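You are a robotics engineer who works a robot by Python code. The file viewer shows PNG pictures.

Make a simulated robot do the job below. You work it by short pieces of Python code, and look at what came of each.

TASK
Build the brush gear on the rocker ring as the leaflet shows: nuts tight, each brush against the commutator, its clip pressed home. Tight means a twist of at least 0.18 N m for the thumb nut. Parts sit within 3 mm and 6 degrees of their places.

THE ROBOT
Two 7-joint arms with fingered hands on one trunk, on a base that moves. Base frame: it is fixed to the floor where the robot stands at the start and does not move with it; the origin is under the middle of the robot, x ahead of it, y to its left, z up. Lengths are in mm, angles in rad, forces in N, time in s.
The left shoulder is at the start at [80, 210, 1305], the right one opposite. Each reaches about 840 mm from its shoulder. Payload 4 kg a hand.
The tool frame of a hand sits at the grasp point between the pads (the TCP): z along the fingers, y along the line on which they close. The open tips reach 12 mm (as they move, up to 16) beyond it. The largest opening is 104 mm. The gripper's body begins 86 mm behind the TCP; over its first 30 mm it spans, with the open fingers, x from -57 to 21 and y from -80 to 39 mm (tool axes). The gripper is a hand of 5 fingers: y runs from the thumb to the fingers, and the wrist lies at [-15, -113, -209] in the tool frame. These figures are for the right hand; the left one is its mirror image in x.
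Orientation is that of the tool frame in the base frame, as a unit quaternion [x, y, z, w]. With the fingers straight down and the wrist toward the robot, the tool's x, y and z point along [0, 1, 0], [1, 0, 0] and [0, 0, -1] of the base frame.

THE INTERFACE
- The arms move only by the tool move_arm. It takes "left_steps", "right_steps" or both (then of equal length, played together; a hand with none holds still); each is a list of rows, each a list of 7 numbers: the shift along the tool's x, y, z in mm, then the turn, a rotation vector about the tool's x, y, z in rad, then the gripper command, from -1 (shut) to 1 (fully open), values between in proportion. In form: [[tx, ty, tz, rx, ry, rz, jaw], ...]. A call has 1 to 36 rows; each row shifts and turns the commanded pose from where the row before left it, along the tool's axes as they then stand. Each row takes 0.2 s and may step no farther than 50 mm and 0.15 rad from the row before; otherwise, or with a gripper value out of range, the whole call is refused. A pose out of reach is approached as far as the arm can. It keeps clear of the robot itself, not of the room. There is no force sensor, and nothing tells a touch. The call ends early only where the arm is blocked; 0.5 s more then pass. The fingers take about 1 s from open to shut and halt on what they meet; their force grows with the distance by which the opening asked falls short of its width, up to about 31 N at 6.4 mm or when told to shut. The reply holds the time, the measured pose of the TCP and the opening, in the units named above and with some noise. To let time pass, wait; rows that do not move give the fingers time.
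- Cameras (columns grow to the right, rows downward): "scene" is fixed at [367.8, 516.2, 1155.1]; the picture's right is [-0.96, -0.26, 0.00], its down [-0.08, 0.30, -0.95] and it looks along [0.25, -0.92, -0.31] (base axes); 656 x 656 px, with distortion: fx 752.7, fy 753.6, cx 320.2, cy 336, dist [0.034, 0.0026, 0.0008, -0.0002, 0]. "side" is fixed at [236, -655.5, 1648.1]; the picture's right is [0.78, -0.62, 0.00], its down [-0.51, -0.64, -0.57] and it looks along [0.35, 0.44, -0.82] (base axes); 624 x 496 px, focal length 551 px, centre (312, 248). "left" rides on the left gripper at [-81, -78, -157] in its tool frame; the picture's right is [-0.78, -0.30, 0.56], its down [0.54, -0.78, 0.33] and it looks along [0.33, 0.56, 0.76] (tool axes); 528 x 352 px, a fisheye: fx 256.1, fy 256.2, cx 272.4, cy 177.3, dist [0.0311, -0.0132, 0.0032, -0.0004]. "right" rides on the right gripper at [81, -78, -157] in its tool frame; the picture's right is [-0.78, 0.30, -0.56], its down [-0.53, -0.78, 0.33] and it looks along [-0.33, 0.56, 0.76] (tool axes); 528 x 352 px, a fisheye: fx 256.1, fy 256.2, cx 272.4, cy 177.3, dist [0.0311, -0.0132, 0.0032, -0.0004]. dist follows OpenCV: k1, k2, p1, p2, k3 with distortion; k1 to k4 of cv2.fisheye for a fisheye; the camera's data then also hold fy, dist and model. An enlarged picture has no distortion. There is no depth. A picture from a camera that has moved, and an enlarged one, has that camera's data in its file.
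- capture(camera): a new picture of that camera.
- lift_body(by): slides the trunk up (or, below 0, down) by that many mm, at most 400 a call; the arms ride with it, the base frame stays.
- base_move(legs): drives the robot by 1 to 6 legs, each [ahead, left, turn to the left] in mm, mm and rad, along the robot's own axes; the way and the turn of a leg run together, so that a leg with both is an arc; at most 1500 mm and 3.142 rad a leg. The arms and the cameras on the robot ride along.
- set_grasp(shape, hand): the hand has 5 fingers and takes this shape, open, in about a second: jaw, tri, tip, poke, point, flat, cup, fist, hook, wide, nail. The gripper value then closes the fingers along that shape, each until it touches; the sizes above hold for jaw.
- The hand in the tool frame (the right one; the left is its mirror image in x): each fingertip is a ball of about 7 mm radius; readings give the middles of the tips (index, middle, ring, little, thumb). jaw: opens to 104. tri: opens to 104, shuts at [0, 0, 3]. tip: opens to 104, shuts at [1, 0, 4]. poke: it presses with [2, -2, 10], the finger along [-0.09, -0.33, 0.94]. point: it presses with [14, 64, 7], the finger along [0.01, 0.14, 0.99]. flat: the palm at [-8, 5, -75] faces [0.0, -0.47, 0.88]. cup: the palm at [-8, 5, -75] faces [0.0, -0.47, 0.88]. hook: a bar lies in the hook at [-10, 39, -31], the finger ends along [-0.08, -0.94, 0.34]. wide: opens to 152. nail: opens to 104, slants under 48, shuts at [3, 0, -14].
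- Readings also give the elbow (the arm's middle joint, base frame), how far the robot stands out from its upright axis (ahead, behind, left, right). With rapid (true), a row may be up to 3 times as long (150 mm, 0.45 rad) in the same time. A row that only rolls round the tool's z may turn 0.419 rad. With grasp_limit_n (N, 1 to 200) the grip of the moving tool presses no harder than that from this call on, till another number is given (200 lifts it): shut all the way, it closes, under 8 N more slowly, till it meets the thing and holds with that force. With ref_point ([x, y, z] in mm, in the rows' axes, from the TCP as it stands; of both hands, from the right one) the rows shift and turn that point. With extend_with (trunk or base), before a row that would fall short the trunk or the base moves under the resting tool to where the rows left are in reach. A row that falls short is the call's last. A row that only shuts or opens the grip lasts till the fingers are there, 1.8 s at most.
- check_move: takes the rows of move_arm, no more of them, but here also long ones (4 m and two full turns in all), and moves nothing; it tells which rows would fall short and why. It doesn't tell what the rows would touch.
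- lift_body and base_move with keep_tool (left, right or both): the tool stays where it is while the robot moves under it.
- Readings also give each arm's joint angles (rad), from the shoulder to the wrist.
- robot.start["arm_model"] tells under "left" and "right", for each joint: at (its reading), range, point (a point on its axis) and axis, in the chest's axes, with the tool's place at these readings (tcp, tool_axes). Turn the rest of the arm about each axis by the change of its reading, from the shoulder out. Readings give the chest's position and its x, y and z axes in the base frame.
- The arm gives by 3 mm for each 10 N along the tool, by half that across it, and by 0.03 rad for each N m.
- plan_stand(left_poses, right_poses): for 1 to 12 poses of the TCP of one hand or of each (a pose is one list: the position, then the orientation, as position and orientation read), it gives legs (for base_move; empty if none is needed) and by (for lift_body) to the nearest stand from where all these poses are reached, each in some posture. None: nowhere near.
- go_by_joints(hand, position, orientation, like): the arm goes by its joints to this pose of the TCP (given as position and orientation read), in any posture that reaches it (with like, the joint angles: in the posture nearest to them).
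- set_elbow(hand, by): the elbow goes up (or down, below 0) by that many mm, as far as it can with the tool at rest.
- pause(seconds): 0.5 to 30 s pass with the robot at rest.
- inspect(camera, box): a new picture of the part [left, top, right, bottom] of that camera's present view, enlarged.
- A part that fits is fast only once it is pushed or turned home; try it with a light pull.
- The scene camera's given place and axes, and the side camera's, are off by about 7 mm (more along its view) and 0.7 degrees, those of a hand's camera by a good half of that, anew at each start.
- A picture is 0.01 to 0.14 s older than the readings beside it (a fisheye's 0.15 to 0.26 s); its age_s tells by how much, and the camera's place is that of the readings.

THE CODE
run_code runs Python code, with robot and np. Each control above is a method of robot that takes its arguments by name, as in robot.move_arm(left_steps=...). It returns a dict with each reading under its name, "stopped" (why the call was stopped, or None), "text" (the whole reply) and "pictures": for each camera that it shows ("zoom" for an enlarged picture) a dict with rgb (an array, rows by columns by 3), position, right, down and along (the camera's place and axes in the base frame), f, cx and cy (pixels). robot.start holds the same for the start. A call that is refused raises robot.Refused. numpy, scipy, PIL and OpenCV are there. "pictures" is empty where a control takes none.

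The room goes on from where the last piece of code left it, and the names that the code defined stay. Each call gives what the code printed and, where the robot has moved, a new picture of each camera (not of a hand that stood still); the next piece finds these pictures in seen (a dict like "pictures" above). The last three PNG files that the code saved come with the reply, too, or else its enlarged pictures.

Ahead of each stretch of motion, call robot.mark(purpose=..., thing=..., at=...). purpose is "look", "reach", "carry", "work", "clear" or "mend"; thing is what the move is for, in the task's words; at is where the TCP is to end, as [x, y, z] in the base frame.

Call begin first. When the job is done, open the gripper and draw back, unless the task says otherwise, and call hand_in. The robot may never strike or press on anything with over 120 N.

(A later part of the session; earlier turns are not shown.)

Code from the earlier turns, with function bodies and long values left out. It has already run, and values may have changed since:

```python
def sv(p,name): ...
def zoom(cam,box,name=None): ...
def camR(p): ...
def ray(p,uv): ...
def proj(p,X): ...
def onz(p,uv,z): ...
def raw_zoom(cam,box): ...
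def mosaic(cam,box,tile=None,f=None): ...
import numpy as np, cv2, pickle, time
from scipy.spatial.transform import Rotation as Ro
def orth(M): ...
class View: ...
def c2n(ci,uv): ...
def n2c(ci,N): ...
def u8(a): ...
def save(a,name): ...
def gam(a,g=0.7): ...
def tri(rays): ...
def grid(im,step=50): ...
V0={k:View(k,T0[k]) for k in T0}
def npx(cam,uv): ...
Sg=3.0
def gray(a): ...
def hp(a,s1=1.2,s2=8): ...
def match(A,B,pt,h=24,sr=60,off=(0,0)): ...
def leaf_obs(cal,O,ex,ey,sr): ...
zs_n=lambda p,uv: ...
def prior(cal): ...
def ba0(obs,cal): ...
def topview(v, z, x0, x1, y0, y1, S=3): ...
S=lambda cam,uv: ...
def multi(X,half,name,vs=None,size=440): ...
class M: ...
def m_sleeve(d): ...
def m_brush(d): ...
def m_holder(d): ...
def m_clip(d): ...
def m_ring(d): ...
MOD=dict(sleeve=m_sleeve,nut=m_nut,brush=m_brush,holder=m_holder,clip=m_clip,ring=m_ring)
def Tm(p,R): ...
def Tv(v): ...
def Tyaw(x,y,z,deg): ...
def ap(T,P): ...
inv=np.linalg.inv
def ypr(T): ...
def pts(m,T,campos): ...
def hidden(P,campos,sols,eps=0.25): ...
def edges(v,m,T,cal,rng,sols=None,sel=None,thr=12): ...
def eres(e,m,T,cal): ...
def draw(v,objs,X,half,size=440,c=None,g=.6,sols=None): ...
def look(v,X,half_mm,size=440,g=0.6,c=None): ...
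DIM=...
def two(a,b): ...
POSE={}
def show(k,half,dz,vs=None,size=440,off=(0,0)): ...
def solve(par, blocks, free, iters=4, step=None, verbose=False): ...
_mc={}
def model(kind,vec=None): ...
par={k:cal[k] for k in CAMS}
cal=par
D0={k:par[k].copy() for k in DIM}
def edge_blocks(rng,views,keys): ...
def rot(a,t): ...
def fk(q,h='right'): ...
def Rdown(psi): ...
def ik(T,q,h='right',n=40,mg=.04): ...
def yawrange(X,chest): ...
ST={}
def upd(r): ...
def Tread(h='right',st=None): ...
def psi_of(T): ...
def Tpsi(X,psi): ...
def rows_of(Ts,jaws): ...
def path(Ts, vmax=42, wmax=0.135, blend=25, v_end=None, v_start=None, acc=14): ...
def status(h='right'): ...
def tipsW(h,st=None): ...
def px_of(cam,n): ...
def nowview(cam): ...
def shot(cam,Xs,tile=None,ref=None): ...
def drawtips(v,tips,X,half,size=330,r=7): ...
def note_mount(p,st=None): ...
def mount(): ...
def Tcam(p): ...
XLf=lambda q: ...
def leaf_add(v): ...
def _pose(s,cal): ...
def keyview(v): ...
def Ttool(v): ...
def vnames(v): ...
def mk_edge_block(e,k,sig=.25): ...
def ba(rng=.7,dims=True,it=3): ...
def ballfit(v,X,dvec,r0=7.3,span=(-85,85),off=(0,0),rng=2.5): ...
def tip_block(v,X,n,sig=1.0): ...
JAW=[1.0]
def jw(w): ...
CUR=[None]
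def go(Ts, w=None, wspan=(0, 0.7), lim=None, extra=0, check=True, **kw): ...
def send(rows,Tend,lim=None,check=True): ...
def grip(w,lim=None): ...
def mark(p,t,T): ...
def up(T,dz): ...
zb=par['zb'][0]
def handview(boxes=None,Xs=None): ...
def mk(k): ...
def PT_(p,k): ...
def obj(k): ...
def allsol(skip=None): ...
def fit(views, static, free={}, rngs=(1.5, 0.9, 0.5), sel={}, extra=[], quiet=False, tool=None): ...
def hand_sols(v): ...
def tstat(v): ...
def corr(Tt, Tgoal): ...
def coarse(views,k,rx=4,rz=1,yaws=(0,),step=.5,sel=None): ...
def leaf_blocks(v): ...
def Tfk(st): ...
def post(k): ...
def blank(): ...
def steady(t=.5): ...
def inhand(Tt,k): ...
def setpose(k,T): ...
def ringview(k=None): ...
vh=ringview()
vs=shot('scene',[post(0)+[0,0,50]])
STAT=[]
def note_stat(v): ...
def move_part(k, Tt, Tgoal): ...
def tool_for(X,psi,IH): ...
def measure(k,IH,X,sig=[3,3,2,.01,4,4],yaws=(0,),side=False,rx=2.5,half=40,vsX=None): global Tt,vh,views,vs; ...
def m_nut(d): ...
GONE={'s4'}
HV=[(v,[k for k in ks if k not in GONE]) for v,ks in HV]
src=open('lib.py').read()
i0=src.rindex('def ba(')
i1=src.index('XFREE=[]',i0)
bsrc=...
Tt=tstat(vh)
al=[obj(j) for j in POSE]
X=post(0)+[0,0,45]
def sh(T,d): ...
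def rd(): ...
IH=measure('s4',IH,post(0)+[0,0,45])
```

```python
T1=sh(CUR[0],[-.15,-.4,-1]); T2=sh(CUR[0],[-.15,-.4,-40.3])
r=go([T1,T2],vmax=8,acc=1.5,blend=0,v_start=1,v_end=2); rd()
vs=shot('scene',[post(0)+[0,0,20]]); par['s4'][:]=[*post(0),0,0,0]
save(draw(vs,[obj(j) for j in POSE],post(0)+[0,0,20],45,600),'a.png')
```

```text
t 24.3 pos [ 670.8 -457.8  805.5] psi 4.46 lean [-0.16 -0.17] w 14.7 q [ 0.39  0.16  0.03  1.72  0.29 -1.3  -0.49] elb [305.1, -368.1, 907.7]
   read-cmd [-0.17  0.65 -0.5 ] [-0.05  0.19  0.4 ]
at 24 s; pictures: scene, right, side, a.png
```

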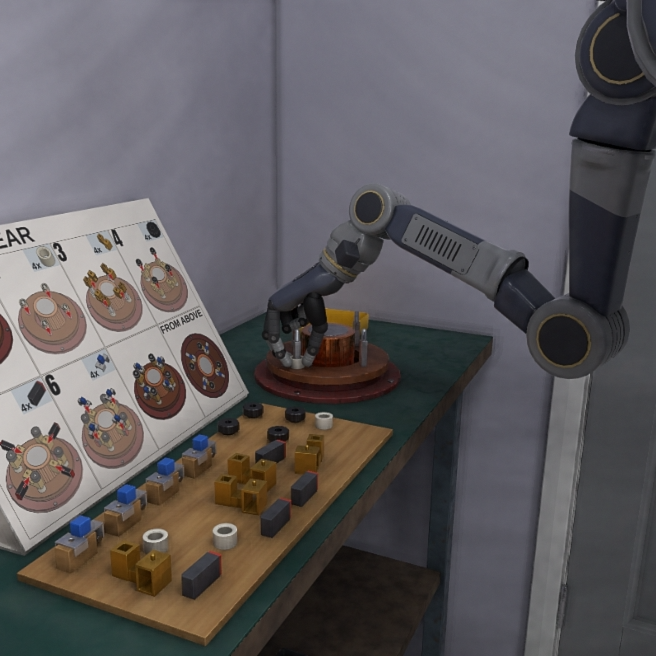

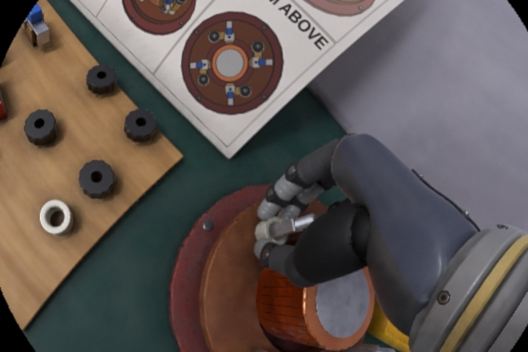

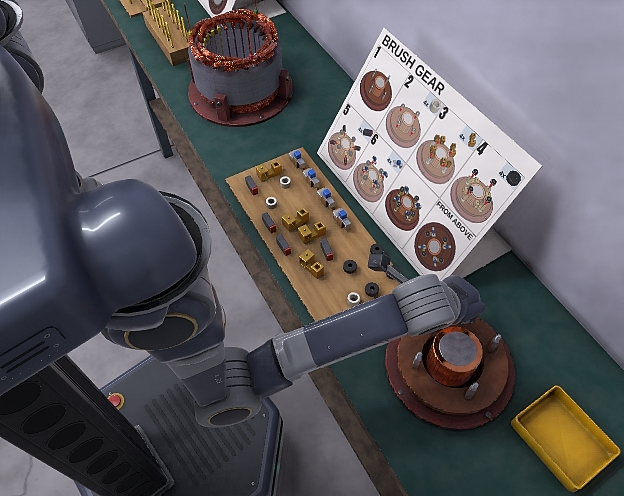

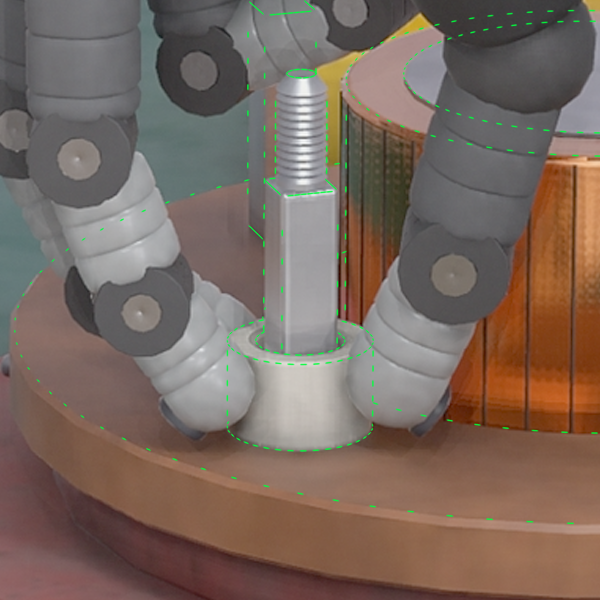

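```python
BIAS=np.array([-1.6,1.2,0.])
def cmd(T): return sh(T,-BIAS)
def via(A,B,z,f=.5):
    # pose between A and B at height z (yaw goes the way of the unwrapped angles)
    a,b=psi_of(A),psi_of(B); X=A[:3,3]*(1-f)+B[:3,3]*f; return Tpsi([X[0],X[1],z],a*(1-f)+b*f)
def travel(Tend,w=None,z=880,rise=None,fall=30,wspan=(.3,.75),**kw):
    A=CUR[0]; zA=max(A[2,3]+10,z-18) if rise is None else A[2,3]+rise
    W=[up(A,zA-A[2,3]),via(A,Tend,z,.25),via(A,Tend,max(Tend[2,3]+fall+8,z-20),.8),up(Tend,fall),Tend]
    return go(W,w=w,wspan=wspan,blend=30,**kw)
def boardview(k):
    near=sorted([j for j in POSE if j!=k and j!='r'],key=lambda j:np.linalg.norm(par[j][:2]-par[k][:2]))[:12]
    return handview(Xs=[par[k][:3]+[0,0,10]]+[par[j][:3]+[0,0,10] for j in near]+([post(i)+[0,0,25] for i in range(4)] if par[k][1]<-250 else []))
def check_part(k,half=40,side=False):
    global vh,vs,views,Tt
    vh=boardview(k); vs=shot('scene',[par[k][:3]+[0,0,15]]); views=[vh,vs]+([shot('side',[par[k][:3]])] if side else [])
    st=[j for j in POSE if j!=k]; old=par[k].copy()
    fit([vh],st,{},rngs=(2.5,1.2),quiet=True)
    fit(views,st,{k:[2,2,.1,2 if k[0] in 'hbc' else .01]+[.01,.01][:len(par[k])-4]},rngs=(1,.6)); Tt=tstat(vh); note_stat(vh); rd(); print('moved',par[k]-old)
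    al=[obj(j) for j in POSE]
    save(np.hstack([draw(v,al,par[k][:3]+[0,0,12],half,480) for v in views]),'a.png')
mark('clear','insulating sleeve',up(CUR[0],60))
grip(31)
Tg=Tpsi([*par['s3'][:2],zb+13.3],94)@Tm([.8,1.0,0],np.eye(3))
mark('reach','insulating sleeve',Tg)
travel(cmd(up(Tg,24)),w=36,z=885); steady()
check_part('s3')
```

```text
t 25.8 pos [ 671.  -457.8  805.6] psi 4.46 lean [-0.16 -0.17] w 30.6 q [ 0.39  0.16  0.03  1.72  0.29 -1.3  -0.49] elb [305.1, -368.1, 907.7]
tips [[8.8, 21.3, 4.0], [-8.7, 22.3, 4.1], [-25.2, -7.4, -58.4], [-36.7, -6.8, -63.6], [0.8, -22.0, 2.2]]
t 29.6 pos [ 590.6 -323.1  808.1] psi 94.24 lean [-0.23 -0.01] w 35.0 q [ 0.43  0.29 -0.24  1.58  0.75 -1.95 -1.58] elb [336.7, -389.2, 909.3]
t 30.1 pos [ 590.7 -323.3  808.5] psi 94.24 lean [-0.11 -0.  ] w 35.0 q [ 0.43  0.29 -0.24  1.58  0.75 -1.95 -1.58] elb [336.7, -389.2, 909.3]
ri/s1:71,0.10 ri/s2:81,0.15 ri/n2:15,0.12 ri/n3:54,0.07 ri/n4:7,0.04 ri/h1:100,0.05 ri/h2:63,0.06 ri/h3:35,0.05 ri/h4:118,0.09 ri/b1:37,0.14 ri/b2:55,0.06 ri/b3:64,0.15 ri/c1:37,0.08 ri/s3:90,0.08 sc/s3:77,0.08
v13 [-0.42  1.56  0.05  1.1   3.09  0.96] +- [0.04 0.05 0.08 0.24 0.44 0.12]
s3 [ 590.5  -324.59  768.44    0.  ] +- [0.03 0.05 0.04 0.01]
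tool [ 591.31 -321.96  808.25] psi 94.27 lean [-0.08  0.07]  cmd [ 591.23 -324.88  805.77] psi 94.00  diff [0.08 2.93 2.48]
   read-cmd [-0.53  1.58  2.73] [-0.    0.11  0.24]
moved [0.   0.03 0.03 0.  ]
at 30 s; pictures: scene, right, side, a.png
```

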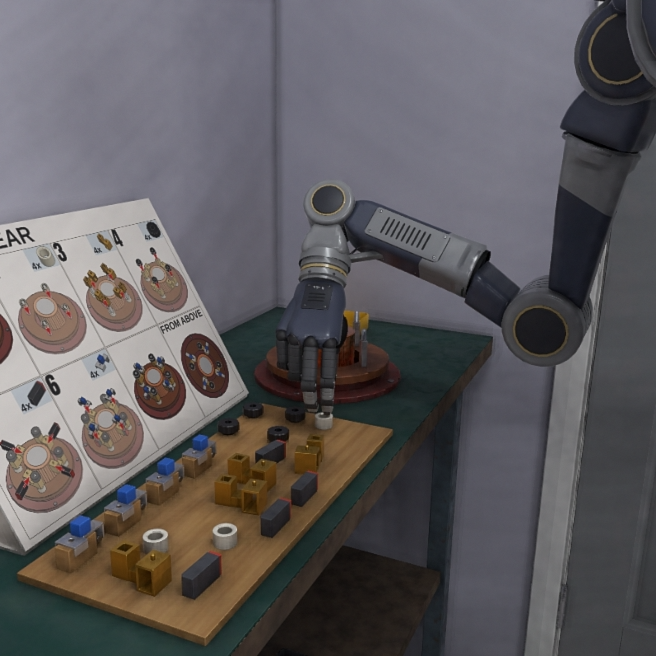

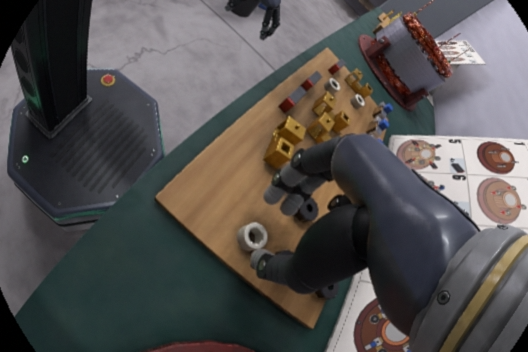

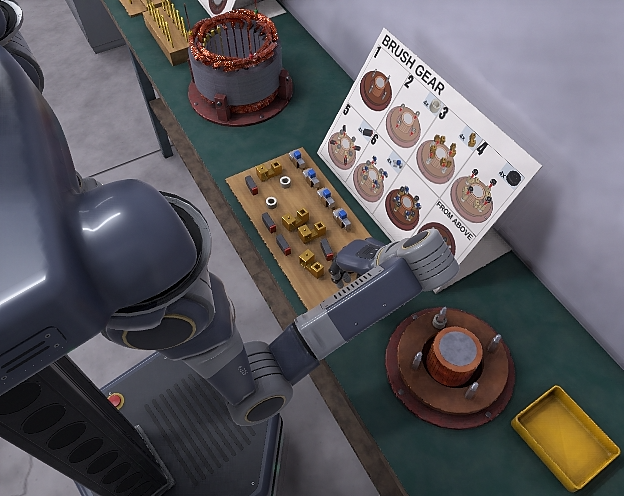

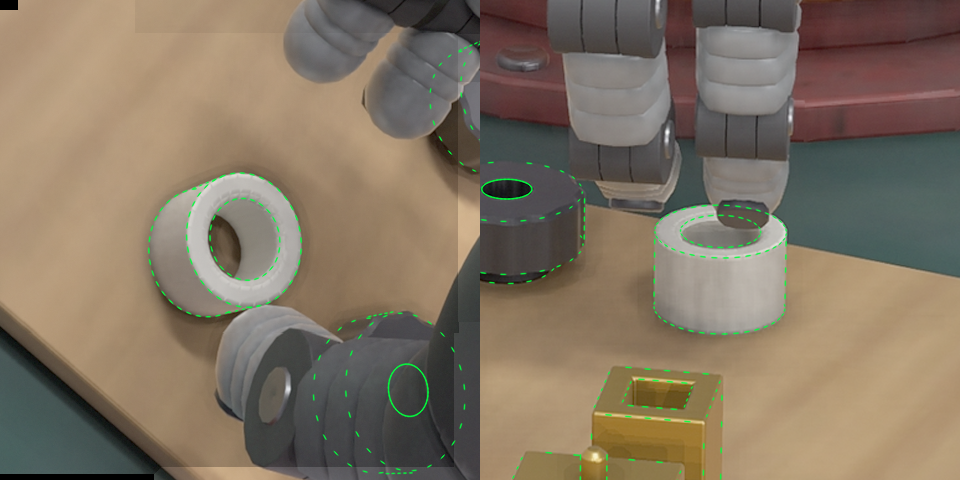

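```python
HV.append((vh,[k for k in POSE if k not in GONE and k!='r'])); GONE.add('s3')
def aim(Tt,Xgoal,rho=.6):
    # pure shift of the commanded pose that should put the true TCP at Xgoal
    d=Tt[:3,3]-CUR[0][:3,3]; T=CUR[0].copy(); T[:3,3]=np.asarray(Xgoal)-(rho*d+(1-rho)*BIAS); return T
T1=aim(Tt,Tg[:3,3])
r=go([up(T1,14),T1],vmax=14,acc=6,blend=6); rd()
r=grip(0,10); rd()
IH=Tm([-1.7,-1.3,13.6],np.eye(3))
Th=tool_for(post(1)+[0,0,38+4.5],94,IH)
mark('carry','insulating sleeve',up(Th,-42))
travel(cmd(Th),z=895,fall=25); rd(); steady()
IH[:3,:3]=Rdown(94).T
par['s3']=np.r_[par['s3'],0,0]
IH=measure('s3',IH,post(1)+[0,0,45],side=True); print('off',par['s3'][:3]-post(1))
```

```text
t 31.1 pos [ 587.8 -324.6  781.2] psi 94.24 lean [-0.23 -0.01] w 35.0 q [ 0.44  0.26 -0.25  1.53  0.72 -1.89 -1.65] elb [326.2, -387.7, 911.5]
   read-cmd [-2.42  1.32  0.91] [-0.01  0.23  0.24]
t 32.4 pos [ 587.6 -324.7  780.9] psi 94.24 lean [-0.11 -0.  ] w 15.0 q [ 0.44  0.25 -0.25  1.53  0.72 -1.89 -1.65] elb [324.3, -384.7, 909.7]
tips [[8.9, 8.5, 3.5], [-10.3, 15.9, 2.8], [-24.2, -6.8, -54.5], [-36.2, -7.9, -63.0], [-0.7, -19.3, 2.7]]
   read-cmd [-2.62  1.22  0.61] [-0.    0.11  0.24]
t 34.9 pos [ 579.1 -492.3  854.4] psi 94.13 lean [ 0.35 -0.1 ] w 0.0 q [ 1.35  0.87 -1.23  1.41  1.46 -1.81 -1.64] elb [307.2, -580.1, 1004.6]
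   read-cmd [ 0.64 -1.72  6.1 ] [-0.1  -0.35  0.13]
t 35.4 pos [ 579.2 -492.3  854.4] psi 94.13 lean [ 0.35 -0.1 ] w 0.0 q [ 1.35  0.87 -1.23  1.41  1.46 -1.81 -1.64] elb [307.2, -580.1, 1004.6]
coarse s3 [ 1.5 -2.5 -1. ] 0
ri/n3:16,0.31 ri/h2:8,0.06 ri/h3:82,0.06 ri/h4:80,0.08 ri/b4:65,0.14 ri/c3:8,0.10 ri/r:314,0.10 ri/s3:20,0.20 sc/s3:12,0.09 si/s3:26,0.08
v14 [-0.53  1.07  0.78  1.98 -1.24 -0.02] +- [0.04 0.02 0.06 0.18 0.48 0.13]
s3 [ 583.19 -493.88  840.29    0.13   -0.31   -1.59] +- [0.17 0.27 0.13 0.01 1.17 0.67]
tool [ 579.41 -490.13  855.02] psi 94.12 lean [0.33 0.06]  cmd [ 578.46 -490.58  848.3 ] psi 94.00  diff [0.95 0.45 6.71]
in hand [-3.42 -4.02 14.75]
off [ 4.55 -3.32 48.08]
at 35 s; pictures: scene, right, side, a.png
```

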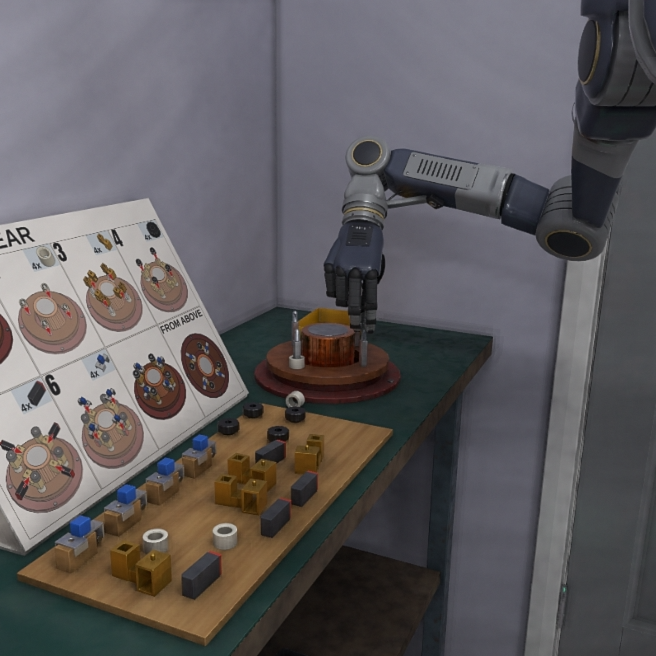

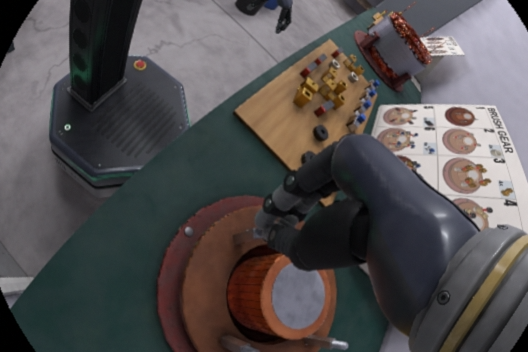

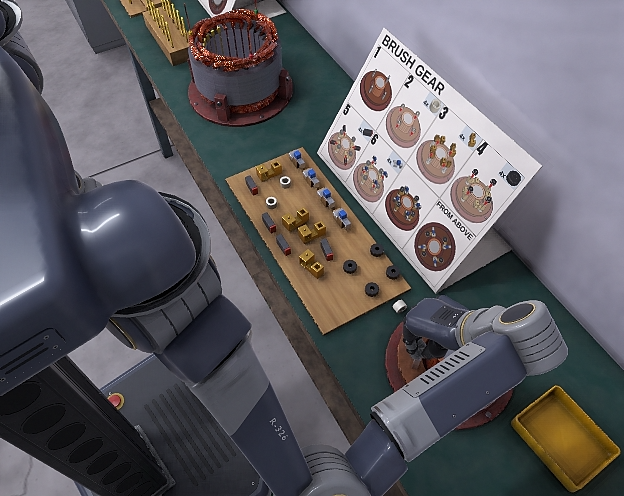

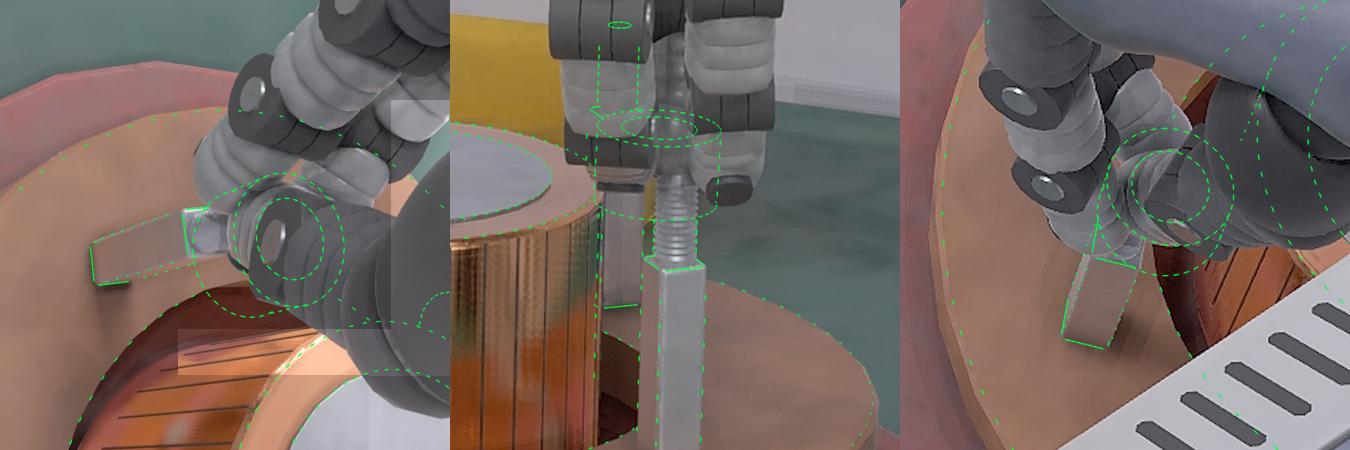

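```python
STAT.pop()
mark('mend','dropped insulating sleeve',up(CUR[0],55))
r=go([up(CUR[0],55)]); rd()
X,e=tri([S('scene',(295,399)),S('side',(400,306))]); print(X,e)
vs=shot('scene',[X]); vd=shot('side',[X])
save(np.hstack([grid(look(v,X,30,600)[0]) for v in(vs,vd)]),'a.png')
```

```text
t 36.7 pos [ 577.9 -489.3  904. ] psi 94.01 lean [-0.11 -0.  ] w 0.0 q [ 1.38  1.03 -1.29  1.48  1.66 -1.78 -1.53] elb [306.2, -611.3, 1044.3]
   read-cmd [-0.56  1.28  0.7 ] [-0.    0.11  0.01]
[ 647.85 -386.85  773.11] [0.1, 0.1]
at 37 s; pictures: scene, right, side, a.png
```

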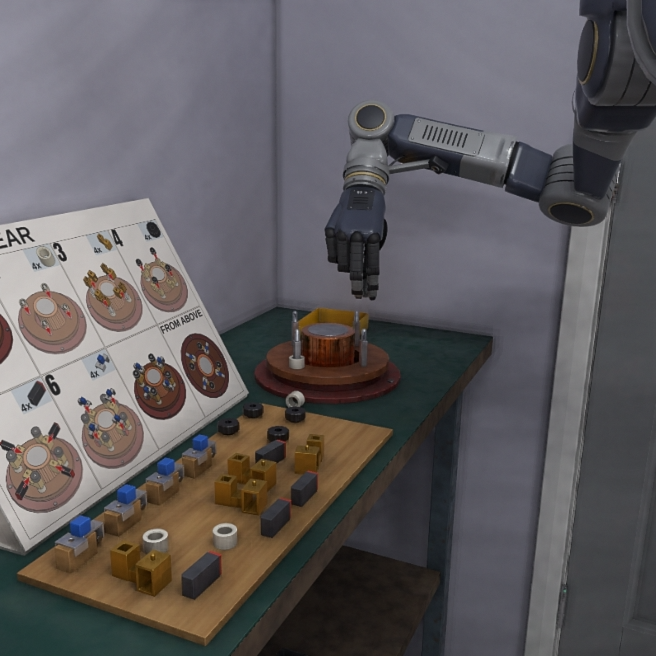

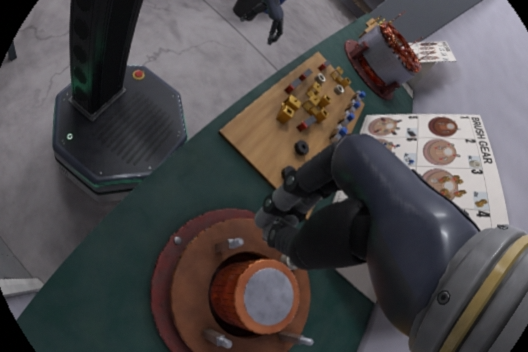

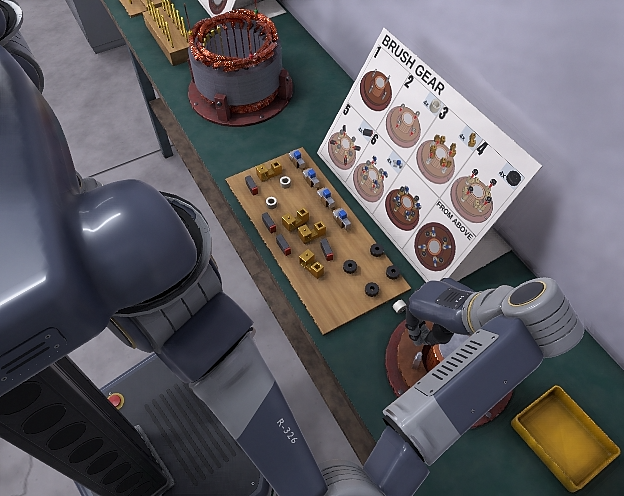

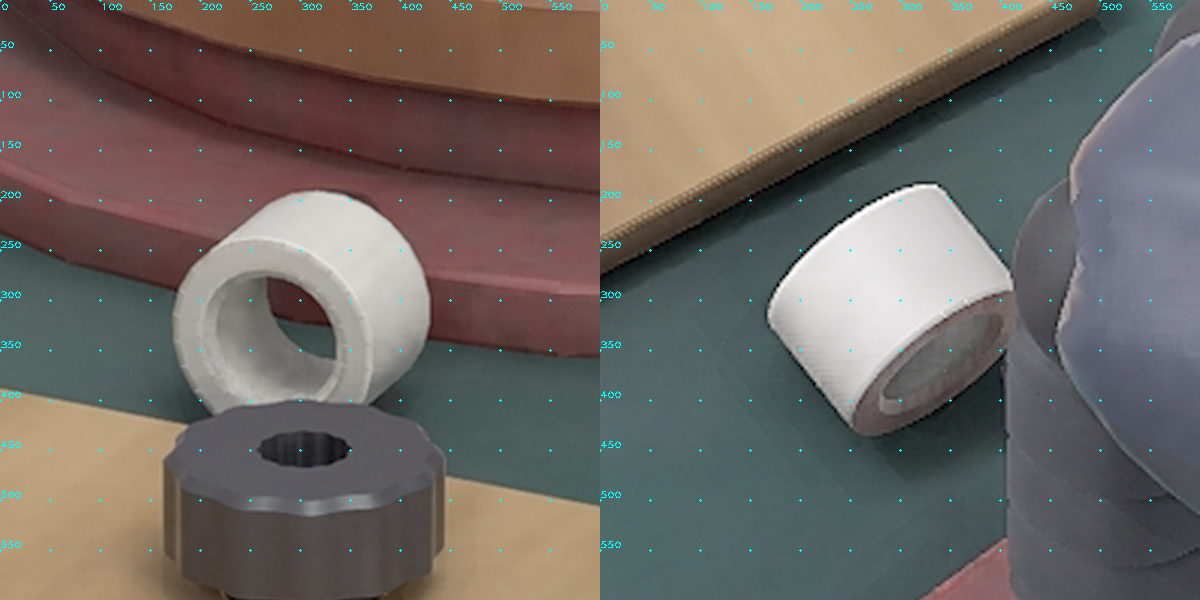

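```python
_,c1=look(vs,X,30,600); _,c2=look(vd,X,30,600)
F,e=tri([vs.ray(c2n(c1,(272,338)),cal),vd.ray(c2n(c2,(940-600,362)),cal)])
# the two visible faces are opposite ends: start from the middle and a guessed azimuth
def lying(c,az):
    a=np.radians(az); z=np.array([np.cos(a),np.sin(a),0]); x=np.array([0,0,-1.]); return Tm(np.array(c)-6.8*z,np.stack([x,np.cross(z,x),z],1))
def fit_lying(views,c,az):
    p={'q':np.array([*c,az],float)}; m=mk('s3')
    for rng in(2,1.2,.6):
        B=[]
        for v in views:
            e=edges(v,m,lying(p['q'][:3],p['q'][3]),par,rng,allsol('s3')+hand_sols(v))
            B.append((lambda p,e=e:eres(e,m,lying(p['q'][:3],p['q'][3]),par)/.3,['q'],1.))
        solve(p,B,['q'],3)
    return p['q']
Q=fit_lying([vs,vd],[647.8,-386.8,771.8],78); print(Q)
save(np.hstack([draw(v,[(mk('s3'),lying(Q[:3],Q[3]))],X,25,450) for v in(vs,vd)]),'a.png')
r=upd(robot.set_grasp(shape='tip',hand='right')); JAW[0]=1.0; status(); print(ST['right_fingertips'])
zoom('side',[380,270,520,380],'b.png')
```

```text
[ 647.77 -387.08  771.18   82.9 ]
t 37.6 pos [ 578.6 -490.2  904.6] psi 94.24 lean [ 0.   -0.11] w 94.8 q [ 1.37  1.03 -1.29  1.48  1.66 -1.78 -1.54] elb [304.0, -610.3, 1047.9]
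[[1.4, 52.8, 3.4], [-9.1, -4.6, -43.7], [-25.3, -7.0, -58.6], [-36.9, -7.1, -64.4], [0.1, -57.3, 2.3]]
at 38 s; pictures: scene, right, side, a.png, b.png
```

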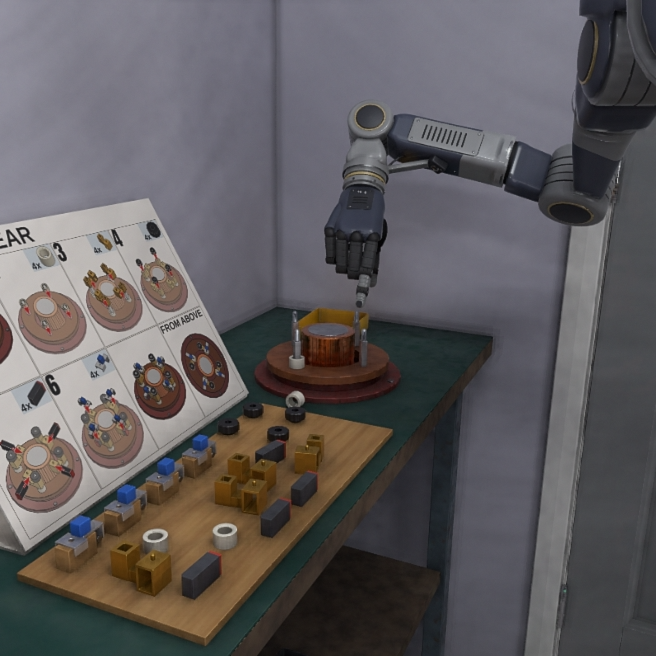

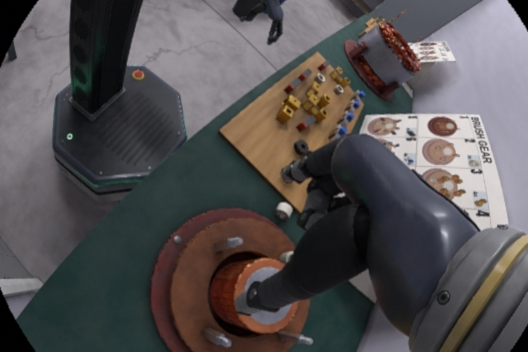

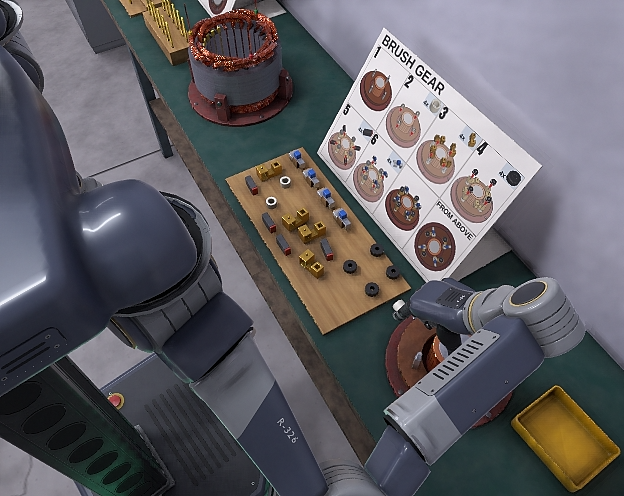

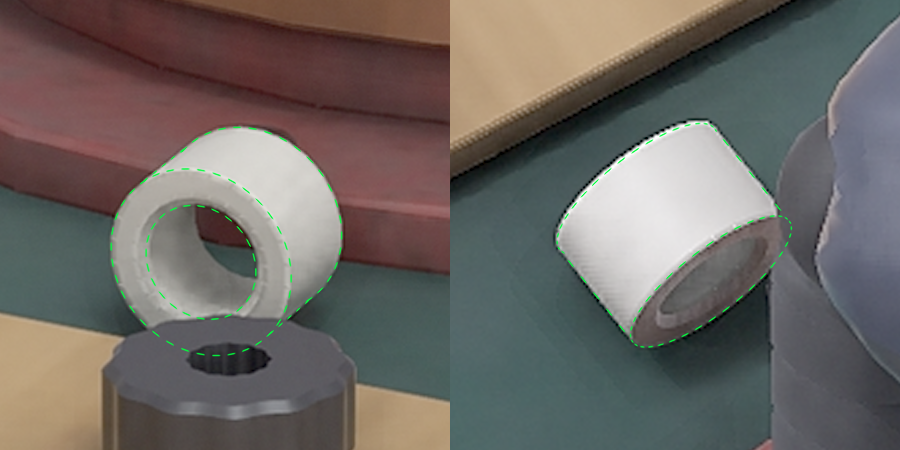

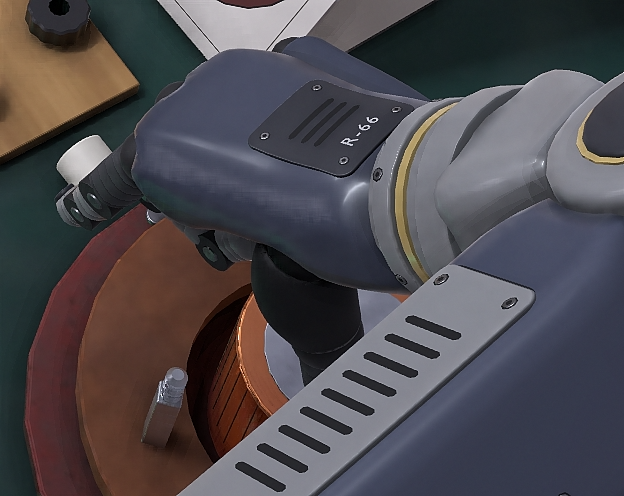

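```python
def Ry(b): return rot([0,1,0],np.radians(b))
def Tl(X,psi,beta,pin=(0,0,0)):
    R=Rdown(psi)@Ry(beta); return Tm(np.asarray(X,float)-R@np.asarray(pin,float),R)
PIN=np.array([.7,0,3.3])
BIAS=np.array([-1.1,1.4,.3])
POSE.pop('s3'); 
Tg=Tl(Q[:3]+[0,0,.5],Q[3]-90,-40,PIN)
Tp=Tl(post(2)+[0,0,7],-40,50,PIN)
Ci=inv(Tm(ST['chest position'],np.eye(3)))
for T in(Tg,Tp,up(Tp,60),Tl(post(2)+[0,0,7],-26,50,PIN),Tl(post(2)+[0,0,7],-55,50,PIN)):
    q,ok=ik(Ci@T,[.4,.2,0,1.7,.3,-1.3,-.4],n=80); print(q,ok,'wrist',ap(T,[-15,-113,-209]),'cam',ap(T,[81,-78,-157]),'body',ap(T,[-58,0,-86]))
print('tray',[V0['side'].onz(npx('side',uv),785,cal) for uv in[(511,423),(555,385),(621,450),(577,490)]])
mark('mend','dropped insulating sleeve',Tg)
r=go([Tl([625,-420,890],25,-25),cmd(up(Tg,70)),cmd(up(Tg,27))],w=38,blend=40); steady(); rd(); print(ST['right_fingertips'])
```

```text
[-0.01  0.06 -0.38  1.58 -0.85 -1.34  0.35] True wrist [ 551.01 -249.63  944.4 ] cam [ 590.7  -214.15  842.86] body [ 649.31 -374.74  877.82]
[ 0.77  0.12  0.39  1.45  0.96 -1.3  -0.31] True wrist [ 412.31 -639.6   923.64] cam [ 504.39 -584.31  963.76] body [ 541.67 -661.23  811.64]
[ 0.78  0.15  0.39  1.62  0.92 -1.42 -0.15] True wrist [ 412.31 -639.6   983.64] cam [ 504.39 -584.31 1023.76] body [ 541.67 -661.23  871.64]
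[ 0.85  0.29  0.37  1.26  0.93 -1.53 -0.48] True wrist [ 432.62 -685.63  923.64] cam [ 508.59 -609.71  963.76] body [ 563.37 -675.32  811.64]
[ 0.7  -0.06  0.34  1.61  0.94 -0.98 -0.08] True wrist [ 403.6  -586.43  923.64] cam [ 506.85 -556.86  963.76] body [ 522.95 -640.8   811.64]
tray [array([ 633.63, -650.82,  785.  ]), array([ 738.12, -655.5 ,  785.  ]), array([ 732.36, -783.12,  785.  ]), array([ 632.3 , -775.87,  785.  ])]
t 42.8 pos [ 648.5 -386.5  801. ] psi -7.21 lean [ -4.74 -36.75] w 38.6 q [ 0.83  0.25 -1.41  1.66 -0.65 -1.55  0.44] elb [309.4, -423.1, 914.7]
t 43.3 pos [ 648.6 -386.5  801.1] psi -7.21 lean [ -4.74 -36.75] w 38.6 q [ 0.83  0.25 -1.41  1.66 -0.65 -1.54  0.44] elb [309.4, -423.1, 914.7]
   read-cmd [-0.47  0.4  -0.26] [-0.28  0.15 -0.11]
[[-0.1, 25.9, 4.1], [-10.0, -3.5, -48.4], [-24.9, -6.7, -56.4], [-37.3, -7.7, -61.8], [-0.5, -27.2, 3.3]]
at 43 s; pictures: scene, right, side
```

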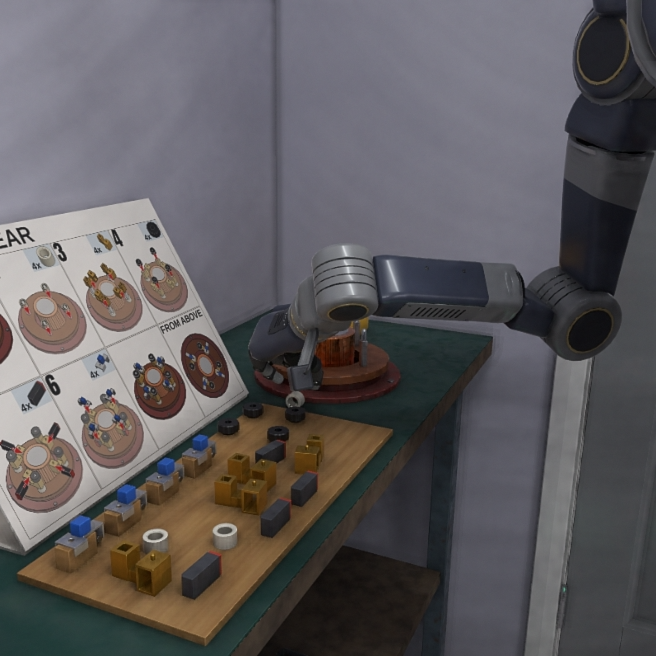

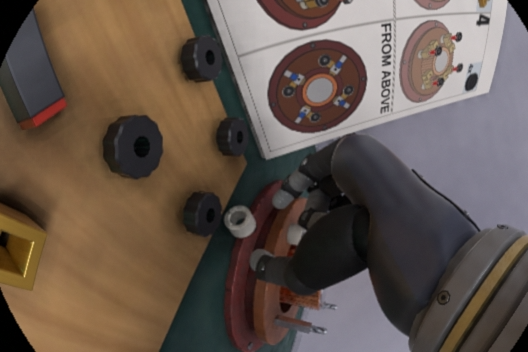

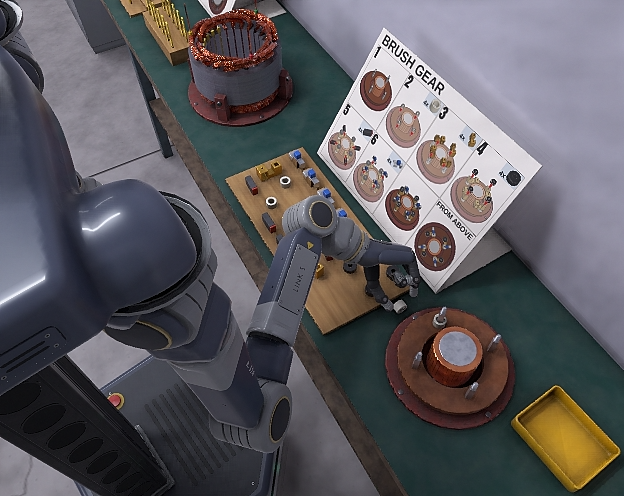

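```python
vh=handview(Xs=[Q[:3]]+[par[j][:3]+[0,0,10] for j in('n1','n2','n3','n4','b4','h4')]+[post(1)+[0,0,30],post(0)]+[XLf(np.array(q)*Sg+30) for q in((350,230),(360,120))])
lb=leaf_blocks(vh); print(len(lb))
fit([vh],list(POSE),{},rngs=(2,1.2,.6),extra=lb); Tt=tstat(vh); note_stat(vh)
vs=shot('scene',[Q[:3]]); vd=shot('side',[Q[:3]+[0,0,10]])
Q=fit_lying([vh,vd,vs],Q[:3],Q[3]); print(Q)
tips=ap(Tt,np.array(ST['right_fingertips']))[[0,4]]; print(tips,tips.mean(0))
save(np.vstack([np.hstack([draw(v,[(mk('s3'),lying(Q[:3],Q[3]))],Q[:3],30,420) for v in(vh,vs,vd)]),np.hstack([drawtips(v,tips,tips.mean(0),45,420) for v in(vh,vs,vd)])]),'a.png')
```

```text
15
ri/s4:50,0.12 ri/n1:84,0.09 ri/n2:86,0.05 ri/n3:82,0.13 ri/n4:85,0.09 ri/b4:17,0.07 ri/r:241,0.11
v15 [-0.46  0.79  1.67 -0.73 -0.83  1.46] +- [0.02 0.03 0.02 0.18 0.14 0.13]
tool [ 647.4  -385.82  802.2 ] psi -6.97 lean [ -4.52 -36.73]  cmd [ 649.07 -386.9   801.36] psi -7.10  diff [-1.67  1.09  0.84]
[ 647.78 -387.11  771.21   82.95]
[[ 672.78 -391.66  799.12]
 [ 620.1  -385.01  800.02]] [ 646.44 -388.34  799.57]
at 43 s; pictures: a.png
```

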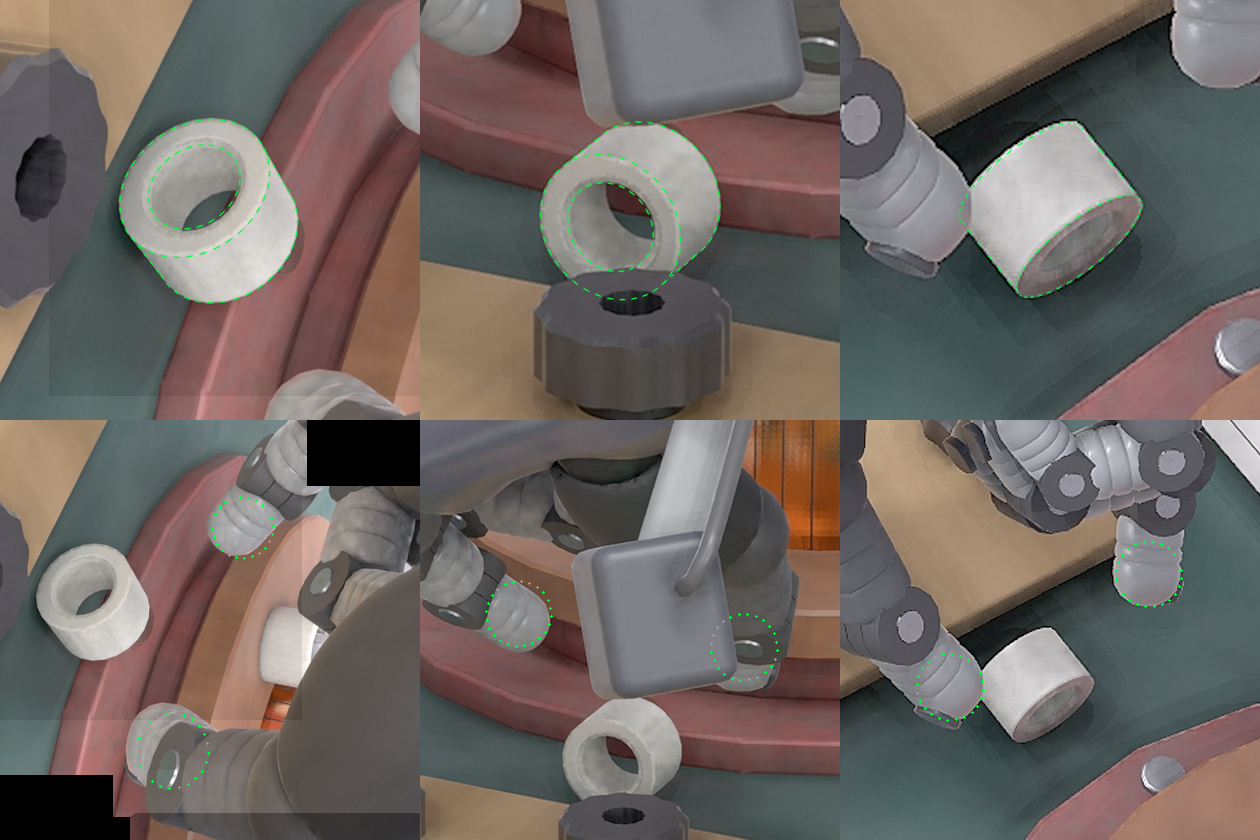

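```python
HV.append((vh,[k for k in POSE if k not in GONE])); leaf_add(vh)
PIN=np.array([.9,-.3,3.9])
Tg=Tl(Q[:3]+[0,0,.2],Q[3]-90,-40,PIN)
T1=aim(Tt,Tg[:3,3]); r=go([T1],vmax=12,acc=5); rd()
r=grip(0,10); rd()
vs=shot('scene',[Q[:3]]); vd=shot('side',[Q[:3]+[0,0,10]]); vh=handview()
save(np.hstack([draw(v,[(mk('s3'),lying(Q[:3],Q[3]))],Q[:3],30,450) for v in(vh,vs,vd)]),'a.png')
```

```text
t 44.5 pos [ 650.  -386.3  775.5] psi -7.21 lean [ -4.74 -36.75] w 38.6 q [ 0.85  0.22 -1.42  1.58 -0.68 -1.48  0.48] elb [304.7, -416.4, 913.1]
   read-cmd [0.26 0.26 1.15] [-0.28  0.15 -0.11]
t 46.2 pos [ 649.9 -386.   775.7] psi -7.21 lean [ -4.74 -36.75] w 16.8 q [ 0.85  0.22 -1.42  1.58 -0.68 -1.48  0.48] elb [304.7, -416.4, 913.1]
tips [[0.7, 13.1, 4.8], [-8.3, -3.1, -52.8], [-24.2, -7.0, -61.5], [-35.7, -6.8, -66.4], [-0.3, -18.4, 3.0]]
   read-cmd [0.16 0.56 1.35] [-0.28  0.15 -0.11]
at 46 s; pictures: scene, right, side, a.png
```

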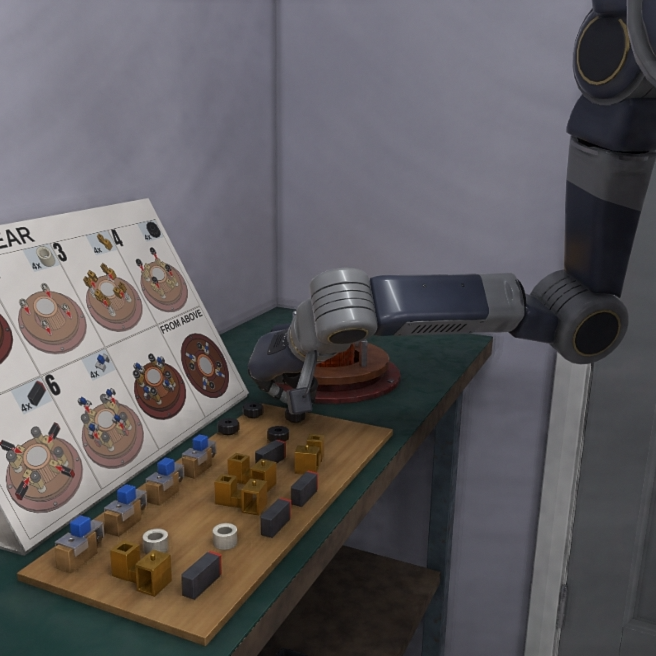

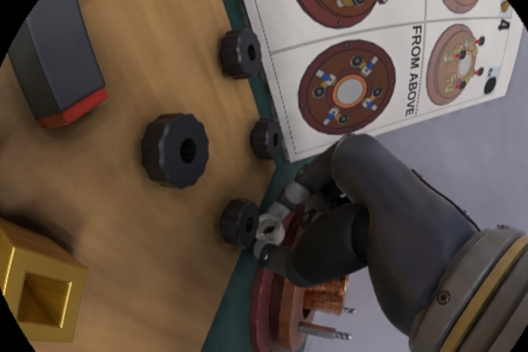

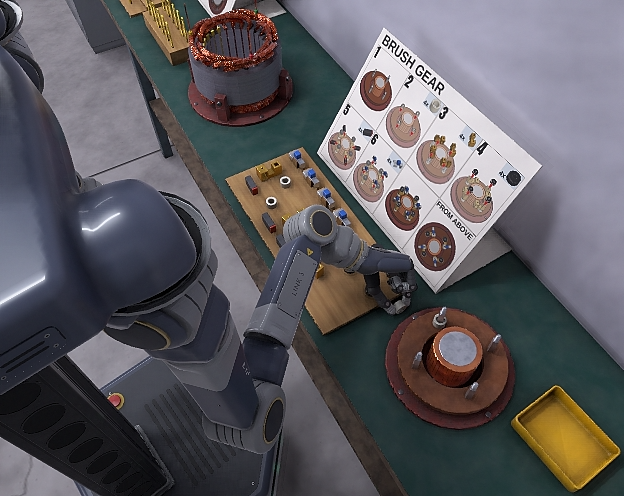

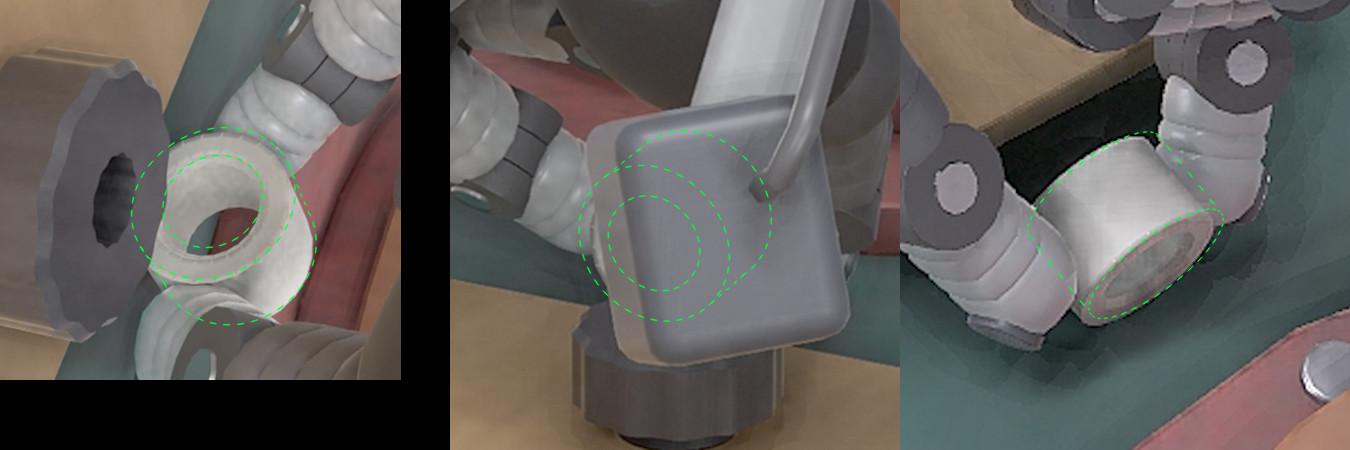

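```python
PINS=np.array([.9,-2,3.9])
Th=Tl(post(2)+[0,0,55.6+6+7],-40,50,PINS)
mark('carry','insulating sleeve',up(Th,-62))
r=go([up(CUR[0],70),Tl([625,-470,905],-20,0,PINS),cmd(up(Th,28)),cmd(Th)],vmax=36,wmax=.11,blend=40); steady(); rd()
POSE['s3']=None
IH=Tm(PINS,Ry(50).T@Rdown(-40).T)@Tm([0,0,-6.8],np.eye(3))
par['s3'][:]=[0,0,0,0,0,0]
IH=measure('s3',IH,post(2)+[0,0,55],side=True,sig=[3,3,2,.01,6,6]); print('off',par['s3'][:3]-post(2))
```

```text
t 50.7 pos [ 608.5 -584.2  862.6] psi -40.22 lean [28.35 33.61] w 16.4 q [ 1.54  0.16 -0.46  1.62  1.02 -1.33 -0.07] elb [269.1, -388.9, 907.2]
t 51.2 pos [ 608.6 -584.   862.7] psi -40.13 lean [28.15 33.66] w 17.9 q [ 1.54  0.16 -0.46  1.63  1.01 -1.33 -0.07] elb [269.1, -388.9, 907.2]
   read-cmd [-1.64  1.34  0.38] [ 0.16  0.23 -0.13]
coarse s3 [2.5 1.5 0. ] 0
ri/s4:57,0.31 ri/n1:88,0.14 ri/n2:82,0.11 ri/n3:88,0.10 ri/n4:86,0.12 ri/h3:81,0.07 ri/h4:30,0.09 ri/b4:63,0.12 ri/c3:41,0.10 ri/c4:92,0.08 ri/r:476,0.09 ri/s3:81,0.10 sc/s3:76,0.08 si/s3:83,0.09
v17 [-0.61  1.74  0.04  0.63  1.24 -0.43] +- [0.04 0.02 0.06 0.14 0.31 0.1 ]
s3 [ 610.18 -577.91  853.43   -0.23    0.95    1.61] +- [0.06 0.04 0.03 0.01 0.19 0.21]
tool [ 607.37 -583.66  861.74] psi -40.22 lean [28.26 33.58]  cmd [ 610.24 -585.34  862.32] psi -40.00  diff [-2.86  1.68 -0.58]
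in hand [-2.38 -1.55 10.1 ]
off [ 0.28  2.02 61.22]
at 51 s; pictures: scene, right, side, a.png
```

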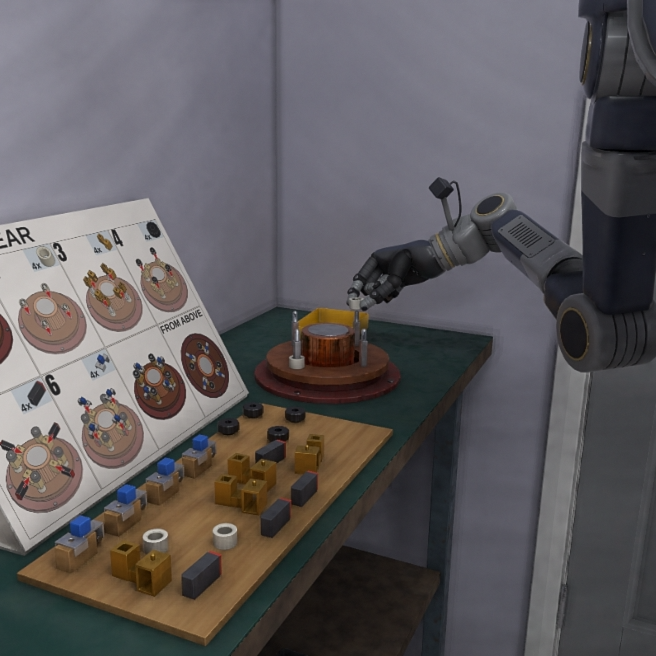

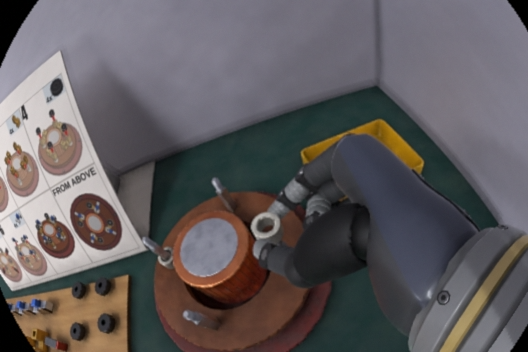

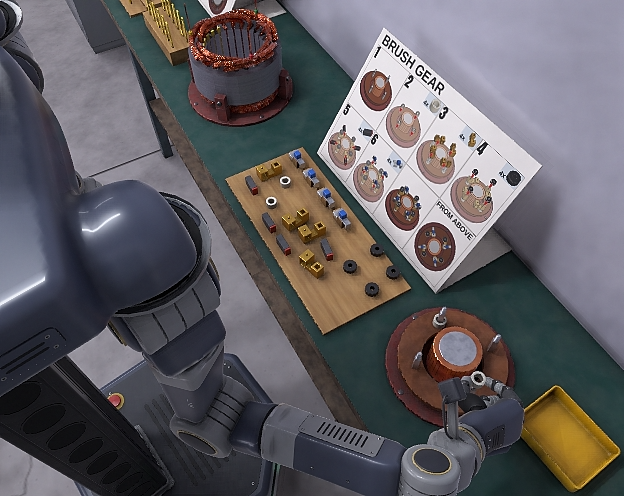

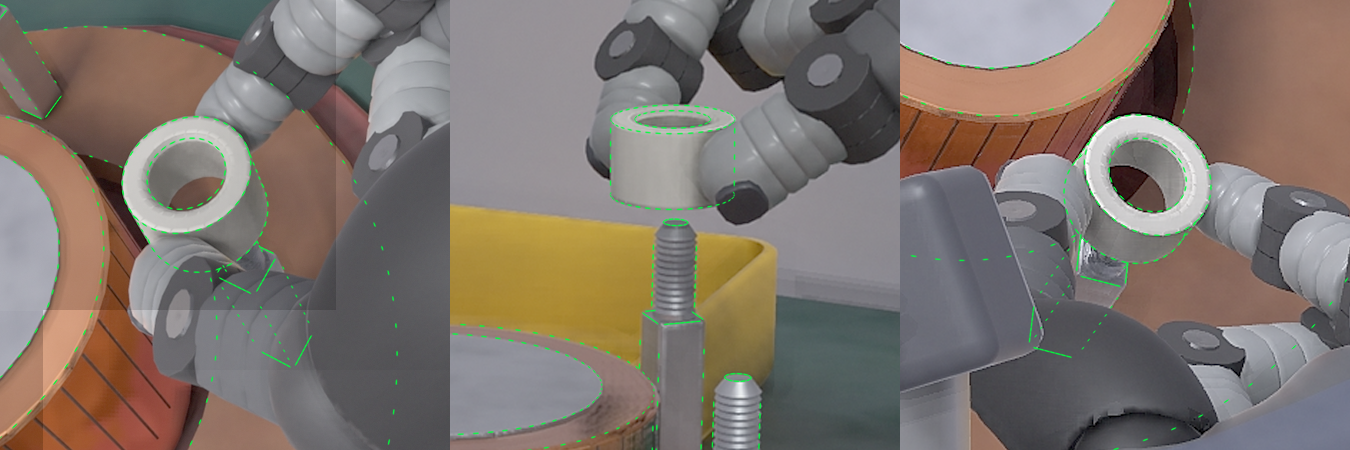

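```python
def slide(k,Xgoal,zs,rho=.75,**kw):
    d=np.asarray(Xgoal)-par[k][:3]; T=aim(Tt,Tt[:3,3]+d,rho)
    return go([up(T,z) for z in zs],**kw)
r=slide('s3',post(2),[56,44,3.5],vmax=7,acc=3,blend=3,v_end=2); rd()
vs=shot('scene',[post(2)+[0,0,20]]); vd=shot('side',[post(2)]); vh=handview(); par['s3'][:]=[*post(2),0,0,0]
save(np.hstack([draw(v,[obj(j) for j in POSE],post(2)+[0,0,15],40,450) for v in(vh,vs,vd)]),'a.png')
```

```text
t 54.2 pos [ 608.6 -586.3  805.2] psi -40.18 lean [28.29 33.7 ] w 17.0 q [ 1.52  0.14 -0.45  1.46  1.05 -1.23 -0.24] elb [267.4, -380.5, 906.4]
   read-cmd [-0.91  0.98  0.82] [ 0.25  0.04 -0.18]
at 54 s; pictures: scene, right, side, a.png
```

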